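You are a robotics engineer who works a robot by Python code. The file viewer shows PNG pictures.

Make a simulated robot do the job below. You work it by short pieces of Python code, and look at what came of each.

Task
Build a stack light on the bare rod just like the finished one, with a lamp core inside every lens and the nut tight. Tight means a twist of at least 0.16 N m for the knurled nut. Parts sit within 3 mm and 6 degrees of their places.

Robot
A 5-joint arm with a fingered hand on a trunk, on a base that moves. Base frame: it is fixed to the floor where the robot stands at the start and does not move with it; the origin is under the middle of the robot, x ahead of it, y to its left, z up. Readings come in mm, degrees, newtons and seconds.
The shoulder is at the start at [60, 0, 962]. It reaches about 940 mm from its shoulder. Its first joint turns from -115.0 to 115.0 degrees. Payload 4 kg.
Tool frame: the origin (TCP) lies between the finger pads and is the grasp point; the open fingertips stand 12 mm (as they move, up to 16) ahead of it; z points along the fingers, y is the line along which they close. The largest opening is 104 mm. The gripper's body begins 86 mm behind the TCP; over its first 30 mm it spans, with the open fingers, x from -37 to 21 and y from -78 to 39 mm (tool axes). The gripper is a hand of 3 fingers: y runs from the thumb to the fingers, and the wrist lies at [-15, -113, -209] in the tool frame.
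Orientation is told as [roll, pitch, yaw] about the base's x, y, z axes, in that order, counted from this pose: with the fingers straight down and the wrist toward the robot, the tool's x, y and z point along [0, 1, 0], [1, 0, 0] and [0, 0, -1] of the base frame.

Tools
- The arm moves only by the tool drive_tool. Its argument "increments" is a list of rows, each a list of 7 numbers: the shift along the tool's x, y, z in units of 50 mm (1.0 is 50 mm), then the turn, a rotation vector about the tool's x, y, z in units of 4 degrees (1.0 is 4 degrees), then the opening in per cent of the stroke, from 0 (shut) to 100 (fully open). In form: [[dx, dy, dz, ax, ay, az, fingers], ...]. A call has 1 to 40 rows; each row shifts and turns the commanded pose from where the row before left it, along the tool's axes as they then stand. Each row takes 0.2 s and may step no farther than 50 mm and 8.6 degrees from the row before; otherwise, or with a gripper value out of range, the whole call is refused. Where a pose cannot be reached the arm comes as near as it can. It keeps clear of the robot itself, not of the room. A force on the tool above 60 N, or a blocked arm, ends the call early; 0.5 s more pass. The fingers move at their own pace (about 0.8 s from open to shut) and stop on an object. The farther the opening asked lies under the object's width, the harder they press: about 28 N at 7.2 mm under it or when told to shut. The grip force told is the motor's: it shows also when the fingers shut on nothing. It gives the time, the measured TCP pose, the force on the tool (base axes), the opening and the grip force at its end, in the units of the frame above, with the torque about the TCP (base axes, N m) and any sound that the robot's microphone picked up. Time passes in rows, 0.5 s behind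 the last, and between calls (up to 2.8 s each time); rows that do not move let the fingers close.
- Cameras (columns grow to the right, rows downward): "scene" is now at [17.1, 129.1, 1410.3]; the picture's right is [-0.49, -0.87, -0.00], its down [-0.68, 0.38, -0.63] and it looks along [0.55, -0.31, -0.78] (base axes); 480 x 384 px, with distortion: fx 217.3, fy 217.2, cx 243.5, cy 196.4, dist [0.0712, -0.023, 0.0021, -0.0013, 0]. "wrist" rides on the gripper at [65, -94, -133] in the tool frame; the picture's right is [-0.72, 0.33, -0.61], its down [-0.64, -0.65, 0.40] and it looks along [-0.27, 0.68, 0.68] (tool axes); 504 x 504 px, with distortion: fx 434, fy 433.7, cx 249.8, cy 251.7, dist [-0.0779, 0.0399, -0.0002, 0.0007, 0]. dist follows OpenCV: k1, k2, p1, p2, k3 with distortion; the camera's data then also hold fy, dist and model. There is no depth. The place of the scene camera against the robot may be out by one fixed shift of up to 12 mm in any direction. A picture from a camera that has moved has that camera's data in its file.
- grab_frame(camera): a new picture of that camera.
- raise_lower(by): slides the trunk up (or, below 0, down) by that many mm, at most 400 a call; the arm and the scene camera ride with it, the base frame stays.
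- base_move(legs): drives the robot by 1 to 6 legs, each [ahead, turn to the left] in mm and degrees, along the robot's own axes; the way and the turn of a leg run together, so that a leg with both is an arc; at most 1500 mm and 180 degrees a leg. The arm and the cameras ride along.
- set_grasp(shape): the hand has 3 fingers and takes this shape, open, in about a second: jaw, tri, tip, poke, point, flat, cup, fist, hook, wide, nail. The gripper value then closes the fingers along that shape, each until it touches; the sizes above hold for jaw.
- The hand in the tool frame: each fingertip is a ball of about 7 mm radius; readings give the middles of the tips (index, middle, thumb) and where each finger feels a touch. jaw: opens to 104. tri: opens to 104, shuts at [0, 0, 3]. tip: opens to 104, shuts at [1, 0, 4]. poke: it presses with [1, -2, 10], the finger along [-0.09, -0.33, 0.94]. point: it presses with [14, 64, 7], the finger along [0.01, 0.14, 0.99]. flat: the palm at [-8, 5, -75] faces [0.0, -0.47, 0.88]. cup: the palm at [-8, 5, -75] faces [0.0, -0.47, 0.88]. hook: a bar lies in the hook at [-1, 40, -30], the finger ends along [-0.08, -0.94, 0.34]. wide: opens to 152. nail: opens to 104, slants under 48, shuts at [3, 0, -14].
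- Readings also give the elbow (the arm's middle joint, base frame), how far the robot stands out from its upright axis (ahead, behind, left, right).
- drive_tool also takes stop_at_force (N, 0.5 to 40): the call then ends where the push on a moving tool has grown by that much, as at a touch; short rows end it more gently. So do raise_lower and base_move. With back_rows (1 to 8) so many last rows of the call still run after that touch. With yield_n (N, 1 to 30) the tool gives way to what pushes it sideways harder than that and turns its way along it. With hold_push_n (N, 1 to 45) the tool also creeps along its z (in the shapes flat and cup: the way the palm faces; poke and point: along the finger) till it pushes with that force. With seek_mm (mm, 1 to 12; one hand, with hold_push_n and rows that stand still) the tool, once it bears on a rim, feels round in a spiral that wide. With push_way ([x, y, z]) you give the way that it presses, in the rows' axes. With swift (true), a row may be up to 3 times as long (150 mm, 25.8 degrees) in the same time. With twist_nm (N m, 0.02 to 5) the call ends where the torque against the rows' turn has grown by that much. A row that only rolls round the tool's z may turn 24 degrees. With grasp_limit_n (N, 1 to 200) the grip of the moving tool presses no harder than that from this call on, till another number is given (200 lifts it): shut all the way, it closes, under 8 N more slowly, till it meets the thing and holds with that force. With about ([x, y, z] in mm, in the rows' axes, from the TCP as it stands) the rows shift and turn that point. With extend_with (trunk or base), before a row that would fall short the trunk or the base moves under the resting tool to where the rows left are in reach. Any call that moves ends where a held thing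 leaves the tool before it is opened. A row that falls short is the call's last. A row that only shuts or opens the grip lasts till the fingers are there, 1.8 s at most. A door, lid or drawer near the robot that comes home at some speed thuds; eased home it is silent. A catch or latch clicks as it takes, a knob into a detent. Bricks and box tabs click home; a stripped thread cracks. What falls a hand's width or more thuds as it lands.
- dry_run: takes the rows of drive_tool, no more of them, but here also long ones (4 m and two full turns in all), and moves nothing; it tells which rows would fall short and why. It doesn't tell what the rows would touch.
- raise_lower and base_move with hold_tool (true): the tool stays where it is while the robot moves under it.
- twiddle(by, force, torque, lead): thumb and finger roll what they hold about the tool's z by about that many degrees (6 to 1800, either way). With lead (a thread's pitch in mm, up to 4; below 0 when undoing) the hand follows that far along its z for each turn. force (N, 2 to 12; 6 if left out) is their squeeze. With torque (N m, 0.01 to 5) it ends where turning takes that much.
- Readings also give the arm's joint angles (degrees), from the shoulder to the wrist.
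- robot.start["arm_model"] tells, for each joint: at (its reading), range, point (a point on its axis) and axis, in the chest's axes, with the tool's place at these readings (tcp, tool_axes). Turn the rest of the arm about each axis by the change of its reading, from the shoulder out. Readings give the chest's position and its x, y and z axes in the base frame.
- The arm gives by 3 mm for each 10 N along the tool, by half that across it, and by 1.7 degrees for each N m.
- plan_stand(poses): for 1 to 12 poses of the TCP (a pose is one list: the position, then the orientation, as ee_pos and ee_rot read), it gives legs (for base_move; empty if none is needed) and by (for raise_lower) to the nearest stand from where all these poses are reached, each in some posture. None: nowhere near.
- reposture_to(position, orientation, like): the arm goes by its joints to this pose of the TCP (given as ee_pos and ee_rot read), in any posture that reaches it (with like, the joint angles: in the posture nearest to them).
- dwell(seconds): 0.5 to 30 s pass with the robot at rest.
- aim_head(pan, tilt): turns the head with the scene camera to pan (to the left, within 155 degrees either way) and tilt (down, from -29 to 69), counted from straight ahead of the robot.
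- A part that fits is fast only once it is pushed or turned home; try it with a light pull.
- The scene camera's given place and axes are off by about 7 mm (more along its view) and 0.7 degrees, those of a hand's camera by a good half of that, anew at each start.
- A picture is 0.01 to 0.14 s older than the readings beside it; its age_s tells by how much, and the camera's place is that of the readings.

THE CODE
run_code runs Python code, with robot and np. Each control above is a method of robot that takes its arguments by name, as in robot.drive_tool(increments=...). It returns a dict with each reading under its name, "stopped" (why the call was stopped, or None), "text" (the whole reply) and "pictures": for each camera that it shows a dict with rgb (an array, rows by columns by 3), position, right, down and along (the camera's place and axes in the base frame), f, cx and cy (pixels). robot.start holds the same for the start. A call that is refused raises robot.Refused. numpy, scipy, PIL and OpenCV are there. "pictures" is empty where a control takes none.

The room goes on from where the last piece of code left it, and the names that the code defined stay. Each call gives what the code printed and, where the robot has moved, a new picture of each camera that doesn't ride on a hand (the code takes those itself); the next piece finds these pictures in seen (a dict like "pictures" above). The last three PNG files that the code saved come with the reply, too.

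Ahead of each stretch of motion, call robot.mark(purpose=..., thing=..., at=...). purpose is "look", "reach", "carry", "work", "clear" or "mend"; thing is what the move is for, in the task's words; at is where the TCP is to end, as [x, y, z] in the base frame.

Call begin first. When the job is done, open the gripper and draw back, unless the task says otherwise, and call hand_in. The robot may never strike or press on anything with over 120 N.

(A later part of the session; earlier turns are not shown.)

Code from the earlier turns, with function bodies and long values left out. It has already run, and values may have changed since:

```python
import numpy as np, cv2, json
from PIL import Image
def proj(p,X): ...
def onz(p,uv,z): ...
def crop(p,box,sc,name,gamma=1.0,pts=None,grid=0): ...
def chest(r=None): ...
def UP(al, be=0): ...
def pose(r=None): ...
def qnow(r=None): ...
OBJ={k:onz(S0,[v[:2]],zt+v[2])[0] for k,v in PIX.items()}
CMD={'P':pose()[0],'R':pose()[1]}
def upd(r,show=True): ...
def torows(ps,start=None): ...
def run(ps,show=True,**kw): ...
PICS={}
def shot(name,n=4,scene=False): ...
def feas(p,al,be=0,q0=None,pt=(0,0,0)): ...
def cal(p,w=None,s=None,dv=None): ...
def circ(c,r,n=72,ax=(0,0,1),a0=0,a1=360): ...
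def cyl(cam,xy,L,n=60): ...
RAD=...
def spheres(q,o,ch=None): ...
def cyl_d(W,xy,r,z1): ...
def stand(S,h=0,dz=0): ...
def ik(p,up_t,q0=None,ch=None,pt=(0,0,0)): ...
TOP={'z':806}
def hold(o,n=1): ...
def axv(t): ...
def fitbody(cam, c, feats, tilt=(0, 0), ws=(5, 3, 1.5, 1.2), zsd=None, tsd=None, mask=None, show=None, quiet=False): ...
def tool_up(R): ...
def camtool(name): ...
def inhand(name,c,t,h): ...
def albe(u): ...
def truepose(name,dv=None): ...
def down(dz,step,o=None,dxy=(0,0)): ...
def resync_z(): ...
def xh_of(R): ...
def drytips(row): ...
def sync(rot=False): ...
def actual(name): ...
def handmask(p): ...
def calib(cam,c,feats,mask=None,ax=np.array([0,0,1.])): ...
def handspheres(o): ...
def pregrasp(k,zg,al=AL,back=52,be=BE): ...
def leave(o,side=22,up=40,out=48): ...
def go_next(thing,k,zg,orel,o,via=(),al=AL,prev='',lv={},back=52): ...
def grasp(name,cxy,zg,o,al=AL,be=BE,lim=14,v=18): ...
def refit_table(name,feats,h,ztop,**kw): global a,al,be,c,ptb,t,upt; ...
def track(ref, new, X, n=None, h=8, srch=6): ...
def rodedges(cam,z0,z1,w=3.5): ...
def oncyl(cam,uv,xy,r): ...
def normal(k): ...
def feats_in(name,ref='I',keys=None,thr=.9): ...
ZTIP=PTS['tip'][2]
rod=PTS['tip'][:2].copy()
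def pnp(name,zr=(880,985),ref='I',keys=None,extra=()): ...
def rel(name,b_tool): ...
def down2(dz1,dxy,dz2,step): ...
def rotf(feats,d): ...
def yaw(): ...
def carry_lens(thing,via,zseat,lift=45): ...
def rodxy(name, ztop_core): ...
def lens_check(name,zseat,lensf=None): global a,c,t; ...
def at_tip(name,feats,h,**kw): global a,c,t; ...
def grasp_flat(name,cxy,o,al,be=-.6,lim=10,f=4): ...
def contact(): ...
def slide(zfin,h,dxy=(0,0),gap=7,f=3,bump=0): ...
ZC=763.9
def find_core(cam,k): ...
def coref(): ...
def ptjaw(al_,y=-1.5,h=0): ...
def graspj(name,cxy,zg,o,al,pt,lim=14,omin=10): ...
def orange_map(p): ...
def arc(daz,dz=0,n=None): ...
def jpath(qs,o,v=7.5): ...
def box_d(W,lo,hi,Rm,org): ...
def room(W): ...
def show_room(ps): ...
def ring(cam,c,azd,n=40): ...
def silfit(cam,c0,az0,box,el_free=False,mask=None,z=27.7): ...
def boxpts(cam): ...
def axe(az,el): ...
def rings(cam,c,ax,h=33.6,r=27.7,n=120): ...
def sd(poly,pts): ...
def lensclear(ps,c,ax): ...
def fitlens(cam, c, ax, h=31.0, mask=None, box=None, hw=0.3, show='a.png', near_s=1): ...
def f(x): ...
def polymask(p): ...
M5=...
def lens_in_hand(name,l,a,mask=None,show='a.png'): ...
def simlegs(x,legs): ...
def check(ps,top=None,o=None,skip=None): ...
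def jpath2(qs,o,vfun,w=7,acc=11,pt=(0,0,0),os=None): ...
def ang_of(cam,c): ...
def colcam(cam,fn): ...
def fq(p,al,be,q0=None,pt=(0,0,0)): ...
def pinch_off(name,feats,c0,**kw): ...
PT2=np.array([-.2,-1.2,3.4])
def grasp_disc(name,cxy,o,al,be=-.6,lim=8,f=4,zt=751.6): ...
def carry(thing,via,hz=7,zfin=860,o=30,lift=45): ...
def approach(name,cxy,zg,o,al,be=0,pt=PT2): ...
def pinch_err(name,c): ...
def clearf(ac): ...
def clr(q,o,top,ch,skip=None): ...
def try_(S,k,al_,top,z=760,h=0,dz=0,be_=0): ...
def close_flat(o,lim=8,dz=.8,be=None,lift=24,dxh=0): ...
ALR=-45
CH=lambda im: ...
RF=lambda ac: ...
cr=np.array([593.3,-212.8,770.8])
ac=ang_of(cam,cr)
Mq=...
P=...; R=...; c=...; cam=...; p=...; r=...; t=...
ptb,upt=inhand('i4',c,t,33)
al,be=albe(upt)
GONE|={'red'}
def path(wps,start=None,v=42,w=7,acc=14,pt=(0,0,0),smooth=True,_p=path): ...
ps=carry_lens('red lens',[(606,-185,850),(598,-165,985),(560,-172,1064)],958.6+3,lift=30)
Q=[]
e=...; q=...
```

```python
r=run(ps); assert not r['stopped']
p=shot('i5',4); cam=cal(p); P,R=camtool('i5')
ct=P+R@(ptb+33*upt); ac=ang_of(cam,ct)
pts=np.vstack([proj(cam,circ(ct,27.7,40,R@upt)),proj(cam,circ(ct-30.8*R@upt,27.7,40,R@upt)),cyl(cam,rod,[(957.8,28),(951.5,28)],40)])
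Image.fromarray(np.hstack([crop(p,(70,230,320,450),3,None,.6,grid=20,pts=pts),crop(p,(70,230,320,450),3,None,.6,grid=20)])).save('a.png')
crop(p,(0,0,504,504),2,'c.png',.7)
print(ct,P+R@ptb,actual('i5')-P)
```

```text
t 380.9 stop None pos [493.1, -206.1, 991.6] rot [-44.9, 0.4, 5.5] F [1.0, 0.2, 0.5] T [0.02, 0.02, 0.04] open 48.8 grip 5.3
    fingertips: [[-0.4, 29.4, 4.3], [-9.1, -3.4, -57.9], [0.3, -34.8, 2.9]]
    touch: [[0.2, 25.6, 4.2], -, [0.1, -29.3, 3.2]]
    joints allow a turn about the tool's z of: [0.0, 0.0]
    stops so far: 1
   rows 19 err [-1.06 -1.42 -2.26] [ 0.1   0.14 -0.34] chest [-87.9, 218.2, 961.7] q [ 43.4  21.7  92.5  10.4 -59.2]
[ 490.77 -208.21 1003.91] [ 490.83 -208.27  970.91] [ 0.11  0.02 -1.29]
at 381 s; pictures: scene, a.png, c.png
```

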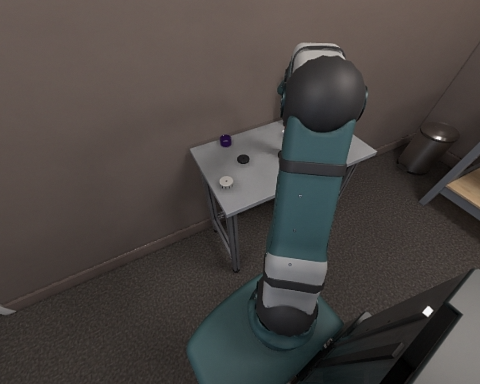

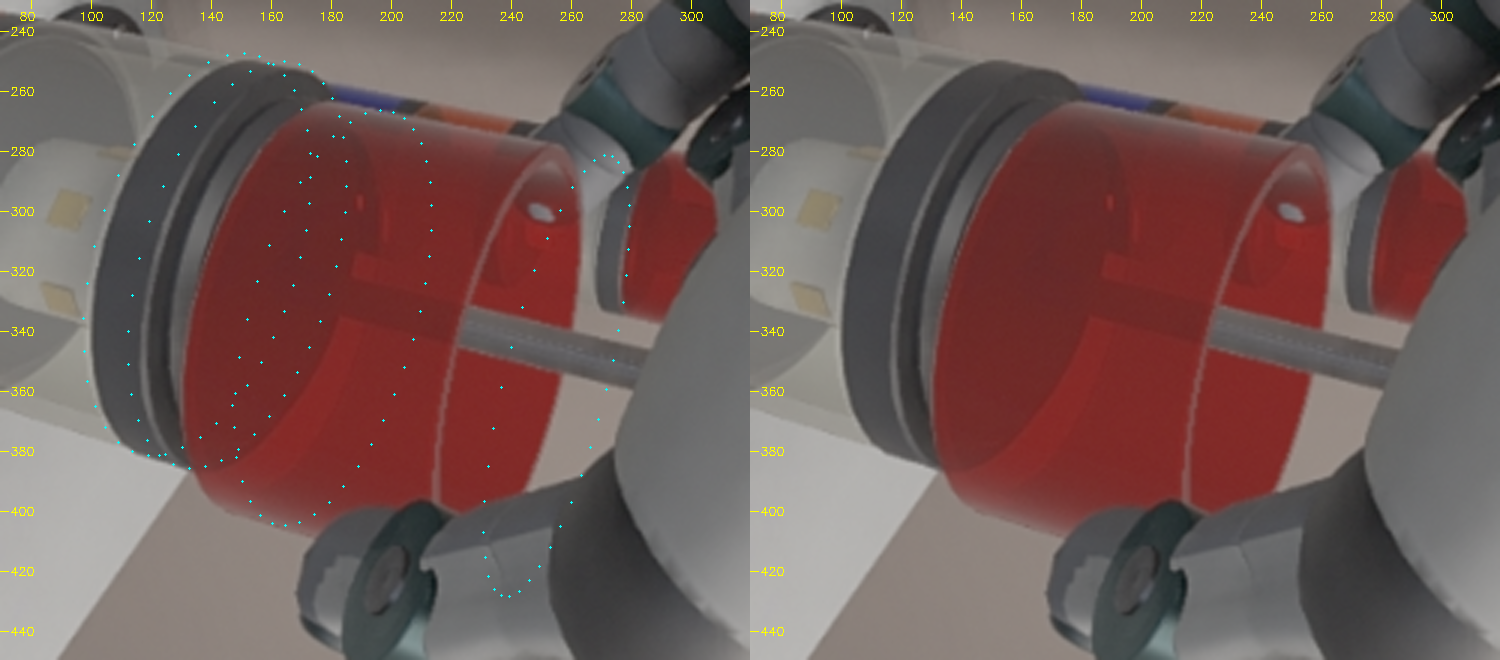

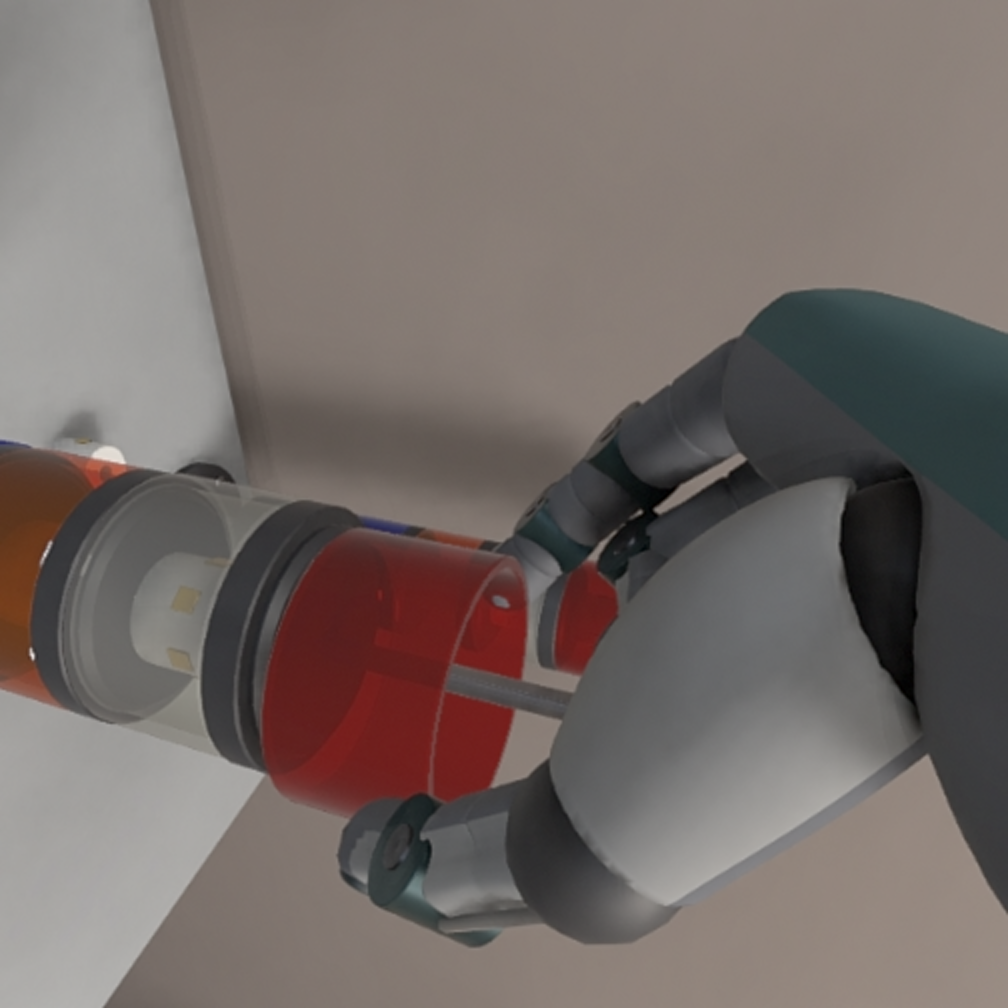

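```python
p=shot('i6',3); cam=cal(p); P,R=camtool('i6')
camr=colcam(cam,lambda im:(im[...,0]-im[...,1])/(im.sum(2)+30)*400)
Mq2=polymask([(165,420),(175,400),(200,394),(218,392),(255,385),(268,375),(300,305),(504,305),(504,504),(150,504)])|polymask([(250,335),(290,345),(290,365),(250,355)])
c,t=fitbody(camr,ct-[0,0,7],[('c',0,27.7,ac+110,ac+250,-1),('c',-30.8,27.7,ac-80,ac+80,-1),('s',27.7,-28,-3,1,-1),('s',27.7,-28,-3,-1,-1)],ws=(5,3,1.5,1.2),tsd=2,mask=Mq2,show='a.png')
a=inhand('i6',c,t,33); print(a,albe(a[1]))
cd_,td=fitbody(cam,np.r_[rod,959.],[('c',-8,28,ac-80,ac+80,1),('s',28,-7,-1,1,1),('s',28,-7,-1,-1,1),('c',0,28,ac+95,ac+115,1)],ws=(4,2.5,1.5,1.2),tsd=.1,show='b.png')
```

```text
fit c [ 491.9  -209.9   996.04] tilt [0.03 0.93] sd [0.06 0.1  0.05 0.07 0.05] n [53, 82, 5, 8] res 0.096
(array([19.12, -1.33, 24.93]), array([-0.7 , -0.  , -0.72])) (np.float64(-44.21566068349126), np.float64(-0.04321670938693608))
fit c [ 494.91 -208.27  958.69] tilt [-0.06 -0.18] sd [0.08 0.09 0.08 0.08 0.07] n [90, 14, 14, 16] res 0.087
at 381 s; pictures: a.png, b.png
```

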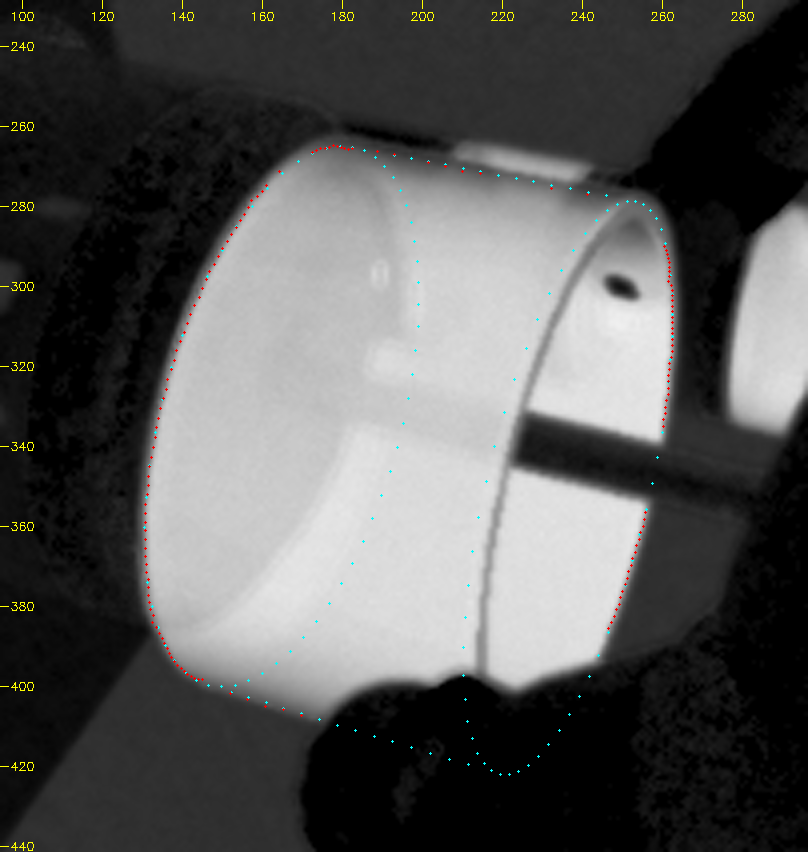

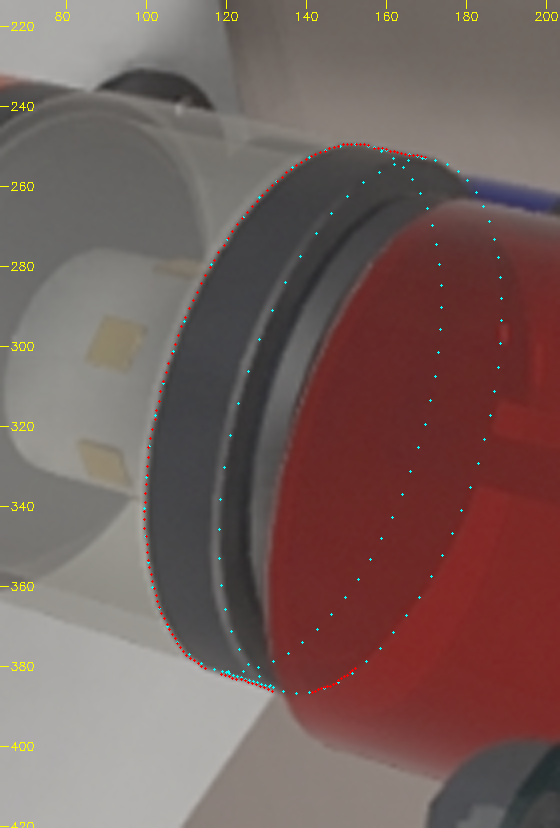

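```python
ptb,upt=a
s0=CMD['P']+CMD['R']@ptb; x,y=s0[:2]+[2.7,1.8]
P_,R_,q=feas((x,y,s0[2]),-44.6,-.2,qnow(),ptb)
C0=(CMD['P'].copy(),CMD['R'].copy()); CMD['P'],CMD['R']=P_,R_; ps=[(P_,R_,0)]*2+down(14,2); CMD['P'],CMD['R']=C0
r=run(ps,stop_at_force=2.5); 
if r['stopped']: sync()
p=shot('i7',3); cam=cal(p); P,R=camtool('i7')
camr=colcam(cam,lambda im:(im[...,0]-im[...,1])/(im.sum(2)+30)*400)
c,t=fitbody(camr,P+R@(ptb+34*upt),[('c',0,27.7,ac+110,ac+250,-1),('c',-30.8,27.7,ac-80,ac+80,-1),('s',27.7,-28,-3,1,-1),('s',27.7,-28,-3,-1,-1)],ws=(6,3,1.5,1.2),tsd=2,mask=Mq2)
cd_,td=fitbody(cam,np.r_[rod,959.],[('c',-8,28,ac-80,ac+80,1),('s',28,-7,-1,1,1),('s',28,-7,-1,-1,1)],ws=(4,2.5,1.5,1.2),tsd=.1)
crop(p,(0,200,330,450),4,'a.png',.7,grid=20)
```

```text
t 382.9 stop stopped in row 8: the force on the tool changed by as much as was asked; the commanded pose now lies on the row's line, as far along as the tool got pos [495.8, -203.1, 986.9] rot [-44.9, 0.2, 5.7] F [-0.4, -1.0, 1.1] T [-0.02, -0.02, -0.02] open 48.9 grip 4.5
    fingertips: [[-0.4, 29.4, 4.3], [-9.1, -3.4, -57.9], [-0.6, -35.0, 3.4]]
    touch: [[0.5, 24.6, 4.1], -, [-0.8, -28.9, 2.7]]
    joints allow a turn about the tool's z of: [0.0, 0.0]
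    stops so far: 1
    stopped in row 8: the force on the tool changed by as much as was asked; the commanded pose now lies on the row's line, as far along as the tool got
   rows 9 err [-1.04  0.01  7.01] [-0.3  -0.03 -0.12] chest [-88.0, 218.3, 961.7] q [ 43.1  22.2  92.8   9.6 -59. ]
fit c [ 495.98 -207.93  989.09] tilt [-0.55  0.88] sd [0.1  0.13 0.08 0.09 0.07] n [48, 73, 1, 7] res 0.122
fit c [ 493.07 -204.    960.7 ] tilt [-0.24 -0.08] sd [0.07 0.1  0.09 0.09 0.08] n [78, 14, 14] res 0.07
at 383 s; pictures: scene, a.png
```

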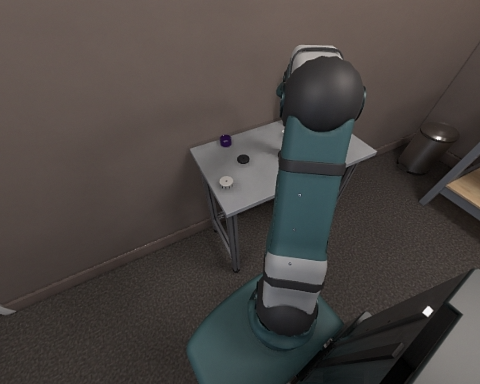

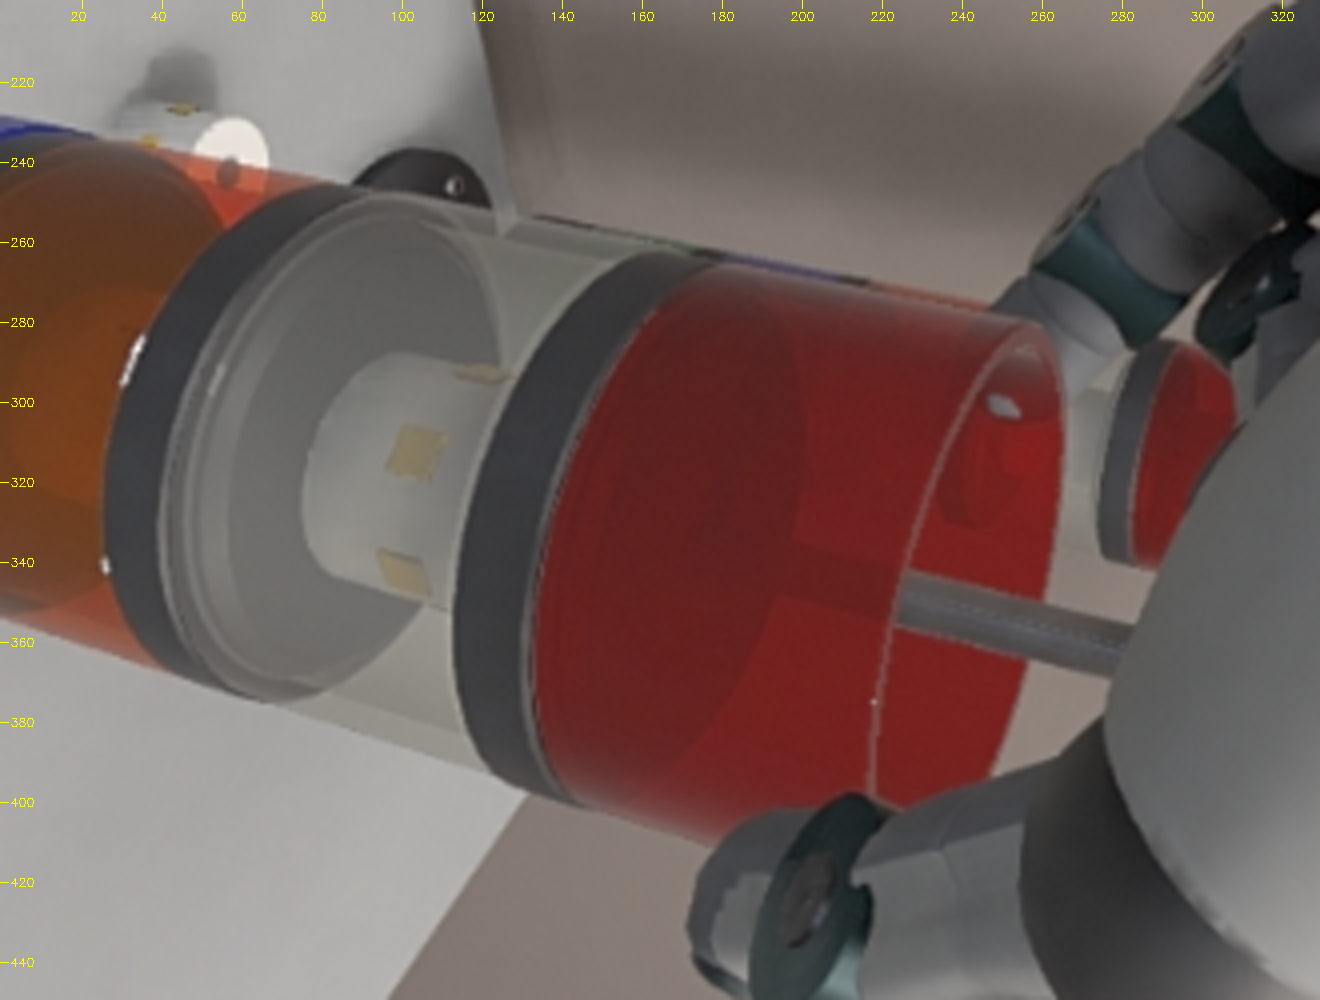

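```python
TOP['z']=992
def try_(S,k,al_,top,z=760,h=95,dz=0,be_=0,o=None):
    ch=stand(S,h,dz); v=OBJ[k]; q0=np.array([-np.degrees(np.arctan2(v[1]-S[1],v[0]-S[0]))+h,30,100,0,al_*1.4])
    q,e=ik(np.array([v[0],v[1],z]),UP(al_,be_),q0,ch,PT2)
    return (clr(q,2*RAD[k]+16 if o is None else o,top,ch,k)[:3],int(q[2])) if e<.3 else None
for S in((-38,-380),(-38,-420),(-38,-460),(-20,-440),(-10,-480)):
    print(S,'c5',[(a_,try_(S,'c5',a_,992,756)) for a_ in(-40,-30,20,30)])
    print('   d2',[(a_,try_(S,'d2',a_,992,749)) for a_ in(-30,15,22)],'cap',[(a_,try_(S,'cap',a_,1002,755)) for a_ in(0,15)])
    print('   nut',try_(S,'nut',0,1027,750),'yel',try_(S,'yel',0,1027,750),'rod',try_(S,'rod',0,900,1070,o=40))
```

```text
(-38, -380) c5 [(-40, ((14, 50, 18), 100)), (-30, ((11, 54, 23), 95)), (20, ((5, 12, 26), 93)), (30, ((9, 13, 24), 98))]
   d2 [(-30, ((60, 290, 71), 85)), (15, ((25, 268, 54), 81)), (22, ((23, 256, 55), 85))] cap [(0, ((156, 407, 125), 74)), (15, ((146, 398, 104), 80))]
   nut ((15, 80, 17), 106) yel ((90, 342, 134), 126) rod ((20, 195, 307), 88)
(-38, -420) c5 [(-40, ((20, 49, 18), 98)), (-30, ((20, 52, 24), 93)), (20, ((7, 9, 26), 91)), (30, ((13, 14, 24), 97))]
   d2 [(-30, ((52, 289, 69), 79)), (15, ((17, 262, 54), 75)), (22, ((14, 256, 54), 79))] cap [(0, ((148, 399, 126), 65)), (15, ((138, 389, 105), 71))]
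   nut ((22, 81, 18), 104) yel ((91, 343, 135), 121) rod ((20, 196, 308), 85)
(-38, -460) c5 [(-40, ((23, 47, 18), 96)), (-30, ((29, 51, 25), 91)), (20, ((10, 6, 25), 89)), (30, ((17, 14, 23), 95))]
   d2 [(-30, ((45, 287, 67), 72)), (15, ((10, 256, 54), 67)), (22, ((7, 254, 54), 71))] cap [(0, ((139, 390, 124), 53)), (15, ((130, 381, 106), 60))]
   nut ((29, 81, 18), 102) yel ((92, 344, 137), 116) rod ((20, 197, 308), 81)
(-20, -440) c5 [(-40, ((23, 48, 18), 101)), (-30, ((26, 51, 24), 96)), (20, ((8, 7, 25), 95)), (30, ((15, 15, 23), 100))]
   d2 [(-30, ((46, 288, 67), 80)), (15, ((12, 258, 54), 76)), (22, ((8, 256, 54), 80))] cap [(0, ((139, 390, 124), 64)), (15, ((130, 381, 106), 70))]
   nut ((26, 81, 18), 107) yel ((92, 344, 137), 121) rod ((20, 197, 308), 87)
(-10, -480) c5 [(-40, ((24, 46, 18), 101)), (-30, ((35, 50, 25), 96)), (20, ((12, 5, 25), 95)), (30, ((20, 12, 23), 100))]
   d2 [(-30, ((37, 286, 66), 76)), (15, ((2, 251, 54), 70)), (22, ((0, 248, 53), 75))] cap [(0, ((128, 379, 122), 54)), (15, ((119, 370, 107), 61))]
   nut ((33, 82, 19), 107) yel ((93, 342, 138), 117) rod ((20, 198, 309), 85)
at 383 s; pictures: none, as the robot has not moved
```

```python
sw=np.array([[-89+750*np.cos(np.radians(a_)),219+750*np.sin(np.radians(a_)),z] for a_ in range(-10,70,5) for z in(0,1000)])
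for k,p_ in PICS.items():
    d=(sw-p_['position'])@p_['along']; u=proj(p_,sw); h_,w_=p_['rgb'].shape[:2]
    v=(d>0.5*np.linalg.norm(sw-p_['position'],axis=1))&(u[:,0]>0)&(u[:,0]<w_)&(u[:,1]>0)&(u[:,1]<h_)
    if v.sum()>14: print(k,v.sum(),v[-8:].astype(int),p_['position'].round(),p_['along'].round(2))
```

```text
SB 19 [1 0 0 0 0 0 0 0] [  17.  129. 1410.] [ 0.55 -0.31 -0.78]
SC 19 [1 0 0 0 0 0 0 0] [  17.  129. 1410.] [ 0.55 -0.31 -0.78]
SD 19 [1 0 0 0 0 0 0 0] [  17.  129. 1410.] [ 0.55 -0.31 -0.78]
S0 19 [1 0 0 0 0 0 0 0] [  17.  129. 1410.] [ 0.55 -0.31 -0.78]
SE 18 [0 0 0 0 0 0 0 0] [ -86.  324. 1429.] [ 0.6  -0.47 -0.64]
SF 18 [0 0 0 0 0 0 0 0] [ -86.  324. 1429.] [ 0.6  -0.47 -0.64]
SI 18 [0 0 0 0 0 0 0 0] [ -86.  324. 1429.] [ 0.6  -0.47 -0.64]
ST 18 [0 0 0 0 0 0 0 0] [ -86.  324. 1429.] [ 0.6  -0.47 -0.64]
S2 18 [0 0 0 0 0 0 0 0] [ -86.  324. 1429.] [ 0.6  -0.47 -0.64]
Se8 26 [1 0 1 0 1 0 1 0] [ -88.  340. 1410.] [ 0.54 -0.32 -0.78]
Sf3 26 [1 0 1 0 1 0 1 0] [ -88.  340. 1410.] [ 0.54 -0.32 -0.78]
Sf9 26 [1 0 1 0 1 0 1 0] [ -88.  340. 1410.] [ 0.54 -0.32 -0.78]
Sg9 26 [1 0 1 0 1 0 1 0] [ -88.  340. 1410.] [ 0.54 -0.32 -0.78]
Sh5 26 [1 0 1 0 1 0 1 0] [ -88.  340. 1410.] [ 0.54 -0.32 -0.78]
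Si2 26 [1 0 1 0 1 0 1 0] [ -88.  340. 1410.] [ 0.54 -0.32 -0.78]
at 383 s; pictures: none, as the robot has not moved
```

```python
s0=CMD['P'].copy(); z0=CMD['R'][:,2]
CMD['o']=72
ps=path([(*(s0-z0*40),-44,0,72,22),(*(s0-z0*75+[-10,8,22]),-38,0,62)]); CMD['o']=0
check(ps)
robot.mark(purpose='clear',thing='red lens',at=[float(v) for v in ps[-1][0]])
r=run(hold(72,1),show=False); assert not r['stopped']
r=run(ps); assert not r['stopped']
p=shot('i8',3)
robot.mark(purpose='reach',thing='lamp core (fifth), from a second stand',at=[*map(float,OBJ['c5'][:2]),758.])
r=robot.base_move(legs=[[0,87.1],[-706,0]]); upd(r); print(r['robot x, y, heading']); assert not r['stopped']
CMD['P'],CMD['R']=pose(); print(sync(True)); print(chest()[0]+chest()[1]@[60,0,0])
crop(p,(0,0,504,504),2,'a.png',.7,grid=50)
```

```text
clear rod [4, 13, 28, 52, 57, 59] model 192.0 wall 210.0 {}
t 385.8 stop None pos [481.4, -142.9, 1062.1] rot [-38.1, -0.1, 5.2] F [-0.4, 0.8, 0.3] T [0.01, -0.02, -0.01] open 66.0 grip 0.1
    fingertips: [[0.0, 39.0, 3.8], [-9.0, -4.1, -46.3], [-0.8, -40.8, 3.7]]
    joints allow a turn about the tool's z of: [0.0, 0.0]
    stops so far: 1
   rows 6 err [-0.12 -0.18 -0.3 ] [-0.09 -0.11 -0.01] chest [-87.9, 218.2, 961.7] q [ 39.8  12.8  91.   25.1 -52.4]
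t 393.6 stop None pos [335.1, 59.0, 1062.8] rot [-38.1, -0.1, 92.9] F [0.6, 0.0, -0.7] T [-0.01, -0.06, 0.02] open 66.1 grip 0.1
    fingertips: [[0.0, 39.0, 3.8], [-9.0, -4.1, -46.3], [-0.8, -40.8, 3.7]]
    stops so far: 1
[-46.7, -494.3, 93.3]
[-0.58 -0.03 -0.11]
[ -51.42 -436.11  961.41]
at 394 s; pictures: scene, a.png
```

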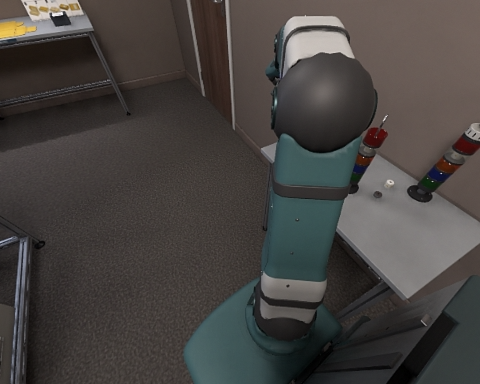

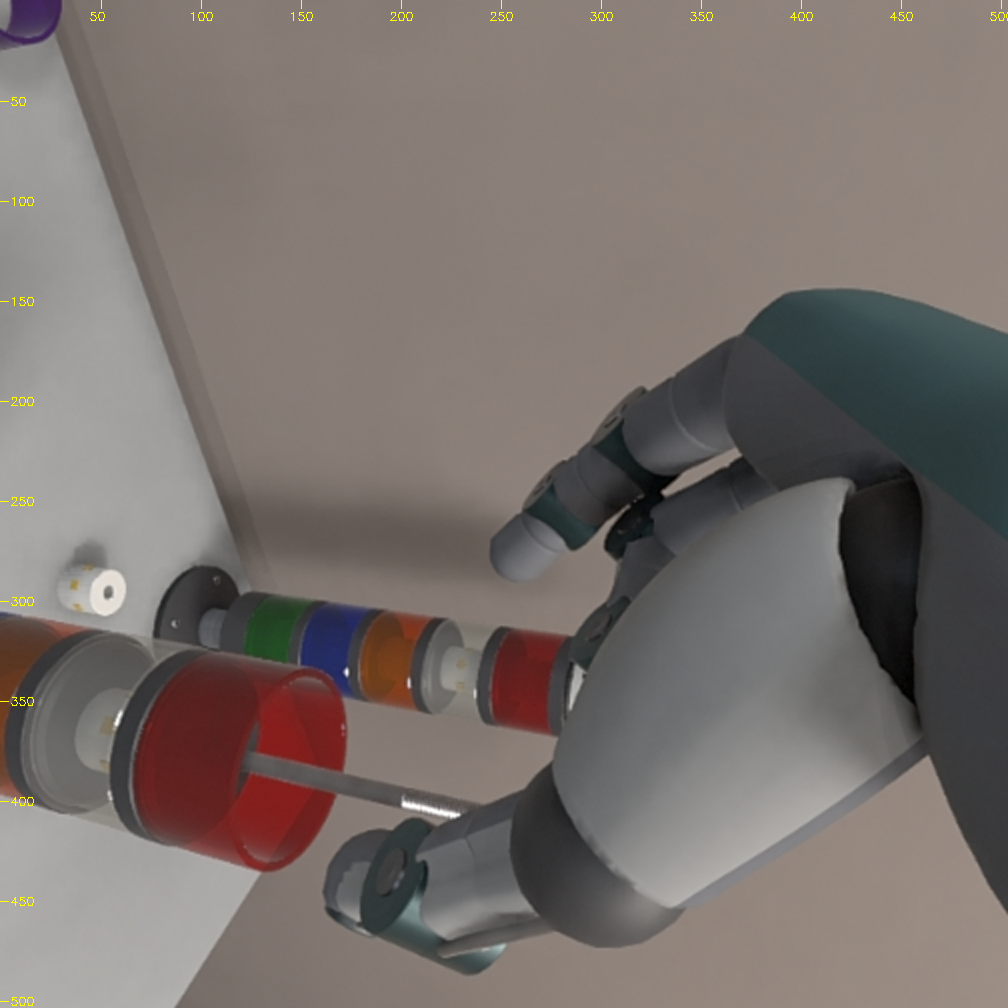

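```python
q=qnow(); print(q)
ALC=-30
Pg,Rg,qg=feas((*OBJ['c5'][:2],758),ALC,0,np.array([78,45,90,-10,-40.]),PT2); print(Pg,qg,clr(qg,40,992,None,'c5'))
pg=Pg+[0,0,48]-8*xh_of(Rg)
qs=[]
for p_,a_ in[((440,-80,1092),-30),((515,-215,1100),-22),((575,-300,1040),-20),((600,-305,930),-26),(pg+[-2,-3,40],ALC),(pg,ALC)]:
    q=feas(p_,a_,0,q)[2]; qs.append(q)
ps=jpath2(qs,50,lambda p:42 if p[2]>860 else 26,os=[60,55,50,48,46,46])
check(ps,skip='c5'); print(len(ps),pg)
q=qnow()
print([int(cyl_d(spheres(ik(P_,R_.T@[0,0,1.],qs[2])[0],50),OBJ['model'],29,1060).min()) for P_,R_,o_ in ps])
```

```text
[ 39.8  12.8  91.   25.  -52.5]
[ 622.93 -285.04  760.84] [ 79.71  45.41  89.41  -1.07 -43.83] (23, 52, 25, 7)
clear rod [237, 220, 193, 162, 129, 96, 68, 50, 45, 54, 76, 93, 86, 67, 52, 35, 31, 27, 26, 25] model 57.0 wall 110.0 {}
20 [ 628.81 -290.46  808.84]
[479, 459, 429, 391, 353, 316, 281, 247, 213, 175, 134, 97, 77, 73, 69, 65, 59, 57, 57, 57]
at 394 s; pictures: none, as the robot has not moved
```

```python
r=run(ps); assert not r['stopped']
p=shot('i9',4,scene=True); cam=cal(p)
crop(p,(0,0,504,504),2,'a.png',.8,grid=50,pts=np.vstack([cyl(cam,OBJ['c5'][:2],[(ZC,12.45),(742,12.45)],30),cyl(cam,OBJ['nut'][:2],[(756,13.8),(742,13.8)],30)]))
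print(camtool('i9')[0]-CMD['P'],actual('i9')-CMD['P'])
```

```text
t 397.9 stop None pos [628.7, -291.8, 807.2] rot [-30.2, 0.0, 46.7] F [-0.7, 0.1, -0.1] T [0.01, 0.01, 0.03] open 47.2 grip 0.1
    fingertips: [[0.2, 30.7, 4.0], [-9.0, -4.1, -46.3], [0.2, -32.0, 3.2]]
    joints allow a turn about the tool's z of: [0.0, 0.0]
    stops so far: 1
   rows 20 err [-0.11 -1.34 -1.64] [-0.14 -0.15 -0.08] chest [-47.8, -495.6, 961.4] q [ 80.4  41.2  88.    4.6 -44.1]
[-0.4  -2.19 -0.16] [-0.26 -1.77 -0.9 ]
at 398 s; pictures: scene, a.png
```

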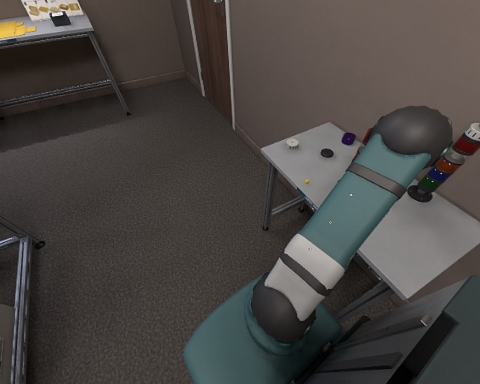

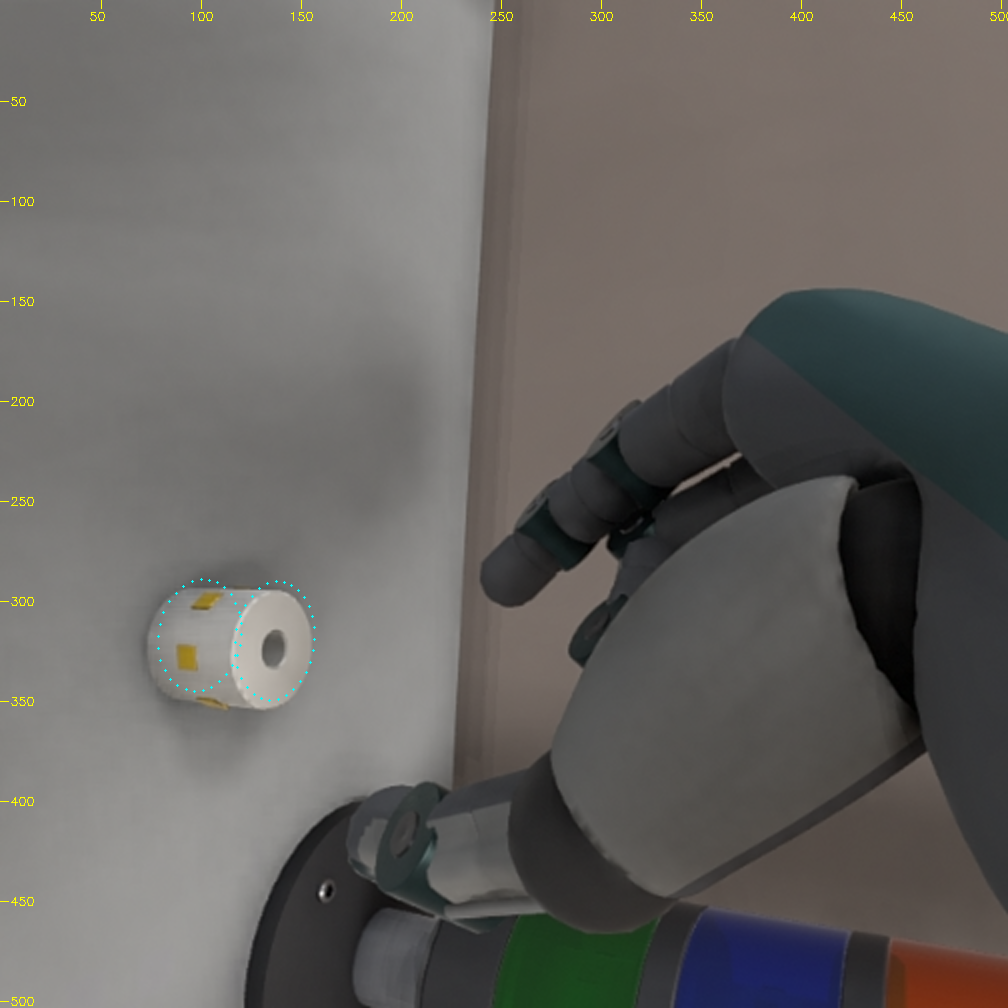

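```python
c0=onz(cam,[[136,324]],ZC)[0]; ac=ang_of(cam,c0); print(c0,ac)
CF=lambda ac:[('c',0,12.45,ac+95,ac+265,-1),('c',0,12.45,ac-70,ac+70,-1),('c',0,3.8,0,360,1),('s',12.45,-9,-2,1,-1),('s',12.45,-9,-2,-1,-1)]
cc,tc=fitbody(cam,c0,CF(ac),ws=(3,2,1.5,1.2),tsd=.2,show='b.png')
cc,tc=fitbody(cam,np.r_[cc[:2],ZC+(camtool('i9')[0]-actual('i9'))[2]],CF(ac),ws=(3,2,1.5,1.2),zsd=.4,tsd=.2,show='a.png')
```

```text
[ 622.34 -288.94  763.9 ] 175.15829108933022
fit c [ 622.96 -289.1   763.48] tilt [-0.03  0.12] sd [0.23 0.02 0.21 0.13 0.12] n [52, 41, 30, 14, 14] res 0.075
fit c [ 622.66 -289.08  763.74] tilt [0.08 0.14] sd [0.2  0.02 0.18 0.12 0.12] n [52, 41, 30, 14, 14] res 0.071
at 398 s; pictures: b.png, a.png
```

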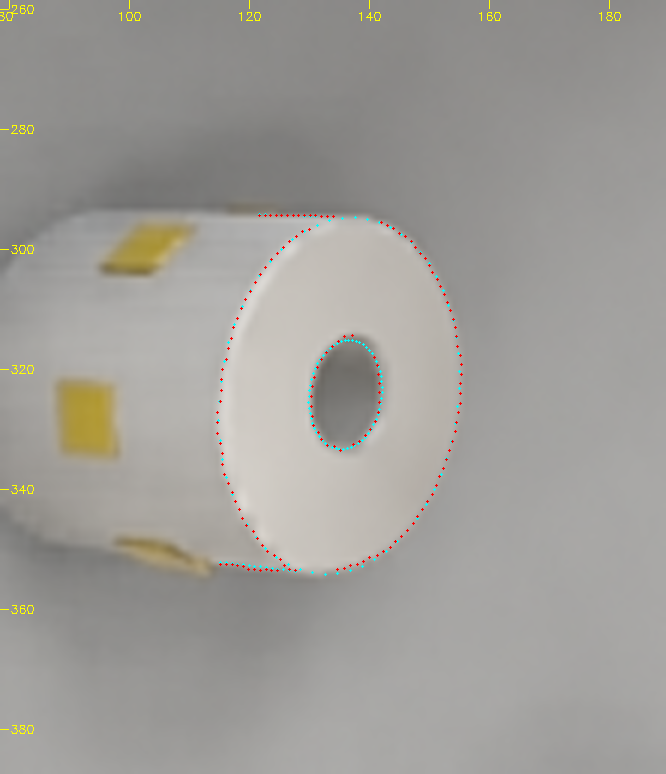

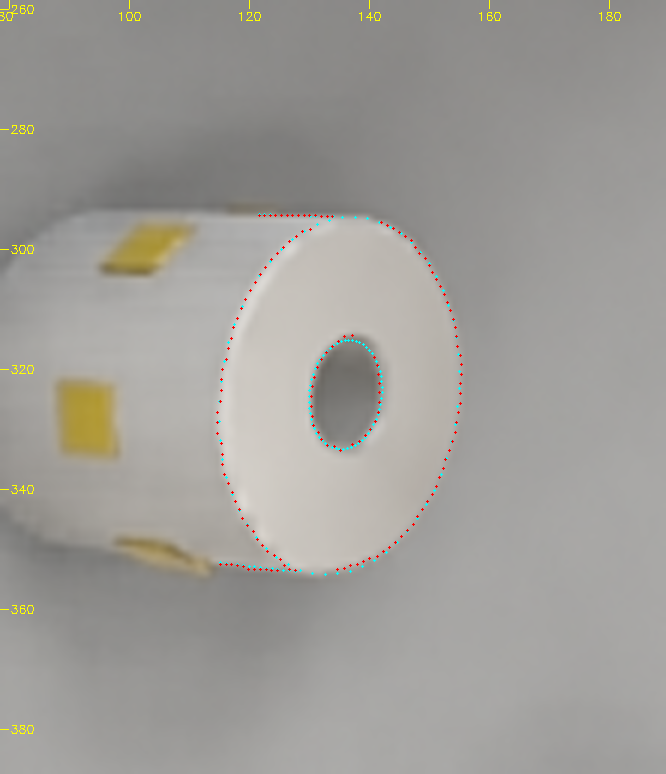

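```python
approach('i9',cc,756.5,40,ALC)
p=shot('j1',3); cam=cal(p); P,R=camtool('j1'); ac=ang_of(cam,cc)
c,t=fitbody(cam,np.r_[cc[:2],ZC+(P-actual('j1'))[2]],CF(ac),ws=(6,4,2,1.5,1.2),zsd=.4,tsd=.2,show='b.png',mask=M5)
e=pinch_err('j1',c); print('tips below top',c[2]-(P+R@PT2)[2])
if abs(e)<1.2:
    r=run(hold(0),grasp_limit_n=5); assert not r['stopped'] and 15<r['opening']<32
    p=shot('j2',3); cam=cal(p); P,R=camtool('j2')
    c,t=fitbody(cam,c,CF(ac)[:3],ws=(4,2,1.5,1.2),zsd=.4,tsd=.3,show='a.png'); pinch_err('j2',c)
```

```text
fit c [ 622.11 -286.79  763.69] tilt [-0.2   0.12] sd [0.26 0.04 0.14 0.11 0.12] n [25, 34, 32, 11, 10] res 0.103
centre off the pinch line 0.19 y -2.2
tips below top 7.067860637866488
t 400.8 stop None pos [622.9, -284.0, 759.8] rot [-30.0, -0.2, 47.1] F [0.7, -0.1, -0.2] T [-0.04, -0.02, -0.03] open 20.1 grip 4.7
    mean force: [-0.12, -0.01, 0.09]
    fingertips: [[-0.6, 15.8, 3.7], [-9.1, -4.4, -51.8], [0.1, -19.3, 3.3]]
    touch: [[-0.1, 11.4, 4.5], -, [1.0, -12.1, 1.5]]
    joints allow a turn about the tool's z of: [0.0, 0.0]
    stops so far: 1
   rows 1 err [0.4  0.74 0.  ] [ 0.15 -0.14 -0.22] chest [-47.7, -495.7, 961.4] q [ 79.8  45.6  89.3  -1.2 -43.6]
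fit c [ 624.3  -285.81  764.05] tilt [-0.12  0.33] sd [0.57 0.06 0.28 0.17 0.17] n [14, 23, 29] res 0.13
centre off the pinch line -0.74 y -0.1
at 401 s; pictures: scene, b.png, a.png
```

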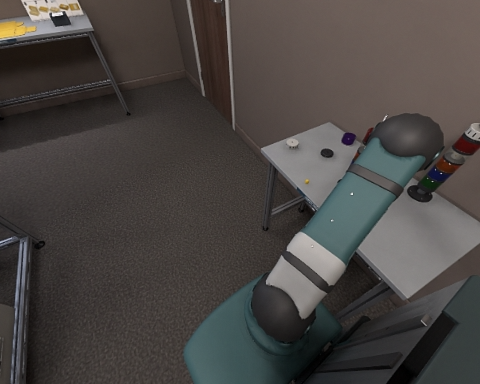

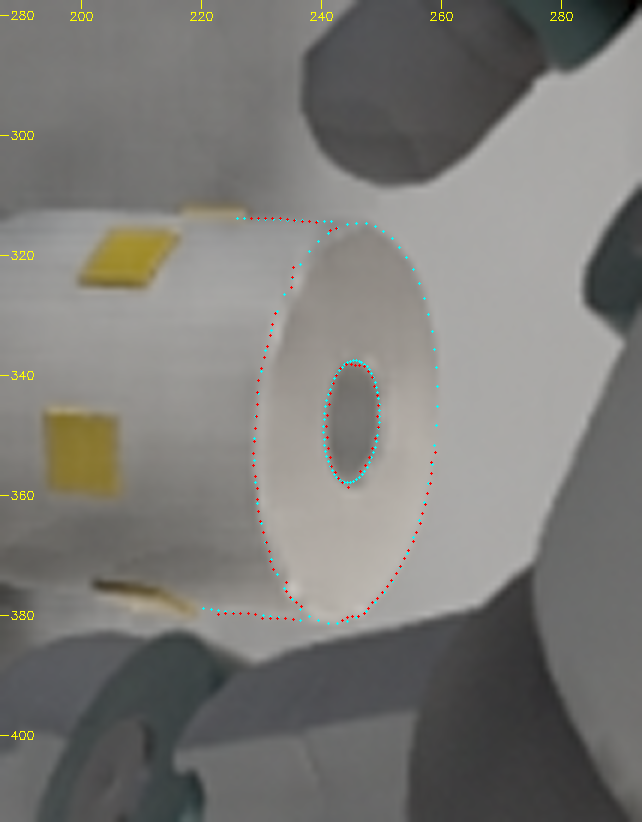

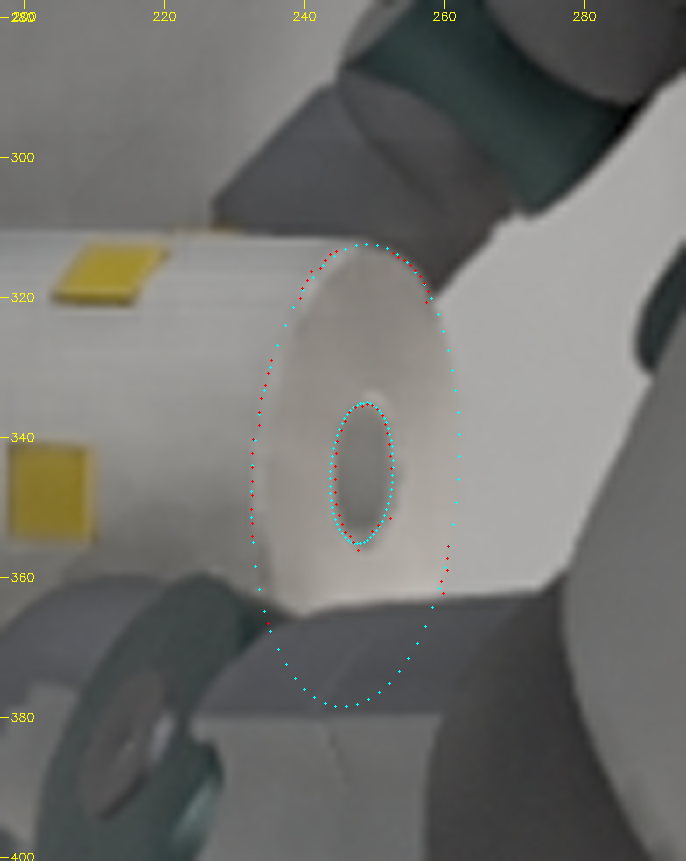

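```python
def along_ray_to_y(name,c,y):
    P,R=camtool(name); o=cal(PICS[name])['position']; d=c-o; k=(y-(R.T@(o-P))[1])/(R.T@d)[1]; return o+k*d
cy=along_ray_to_y('j2',c,-1.25); print(c,cy); pinch_err('j2',cy)
c=.3*c+.7*cy
ptb,upt=inhand('j2',c,np.zeros(2),25); al,be=albe(upt); print(ptb,al,be); zpick=pose()[0][2]
GONE|={'c5'}
ps=carry('lamp core (fifth)',[(618,-298,880),(590,-285,1020),(535,-240,1070)],zfin=1003,o=25,lift=30)
print(robot.dry_run(increments=torows(ps))['text'][:60])
```

```text
[ 624.3  -285.81  764.05] [ 622.44 -285.61  764.99]
centre off the pinch line 0.75 y -1.3
[ 8.59 -1.02 18.  ] -30.0163354171556 0.2491607172275622
clear rod [25, 27, 30, 33, 34, 52, 66, 80, 83, 65, 39, 28, 19] model 61.0 wall 125.0 {}
[(101, -2), (65, 17), (30, 18), (7, 16), (1, 7)] 13
every row is in reach
fingertips at the last pose, as now be
at 401 s; pictures: scene
```

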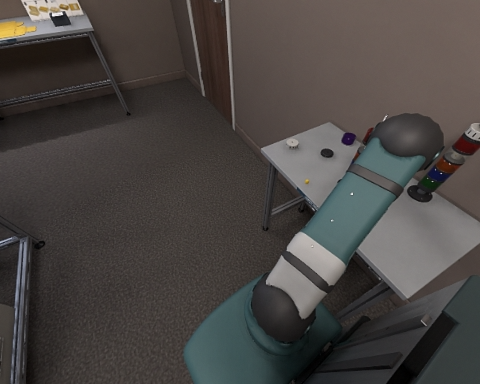

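```python
EROD=np.zeros(3)
ps=carry('lamp core (fifth)',[(618,-298,880),(590,-285,1020),(535,-240,1072)],hz=9,zfin=1003,o=25,lift=30)
r=run(ps); assert not r['stopped']
p=shot('j3',6); cam=cal(p); P,R=camtool('j3'); ct=P+R@(ptb+25*upt); ac=ang_of(cam,ct)
pts=np.vstack([proj(cam,circ(ct,12.45,30)),proj(cam,circ(P+R@ptb,12.45,30)),cyl(cam,rod,[(ZTIP,2.4),(991,27.7)],30),proj(cam,[[*rod,z] for z in np.linspace(965,ZTIP,12)])])
crop(p,(0,200,330,450),4,'a.png',.7,grid=20,pts=pts); crop(p,(130,290,280,400),8,'b.png',.7,grid=20)
print(P+R@ptb,actual('j3')-P,P-CMD['P'])
```

```text
clear rod [25, 27, 30, 33, 34, 52, 66, 80, 84, 66, 41, 30, 21] model 61.0 wall 125.0 {}
[(101, -1), (66, 19), (30, 20), (7, 18), (0, 9)] 13
t 404.0 stop None pos [493.5, -203.3, 1078.4] rot [-30.1, -0.3, 57.8] F [-0.6, 0.9, 0.1] T [-0.01, -0.02, 0.0] open 19.5 grip 4.2
    fingertips: [[-0.6, 15.8, 3.7], [-8.9, -3.1, -56.5], [0.6, -17.8, 2.9]]
    touch: [[-0.6, 11.1, 3.9], -, [1.1, -13.7, 3.5]]
    joints allow a turn about the tool's z of: [0.0, 0.0]
    stops so far: 1
   rows 13 err [ 0.96  0.85 -1.01] [-0.   -0.1  -0.03] chest [-47.8, -495.7, 961.4] q [ 69.1   9.2  90.7  33.5 -43.7]
[ 495.24 -205.88 1058.14] [-0.42  0.48  0.19] [ 1.8  -0.1  -1.38]
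at 404 s; pictures: scene, a.png, b.png
```

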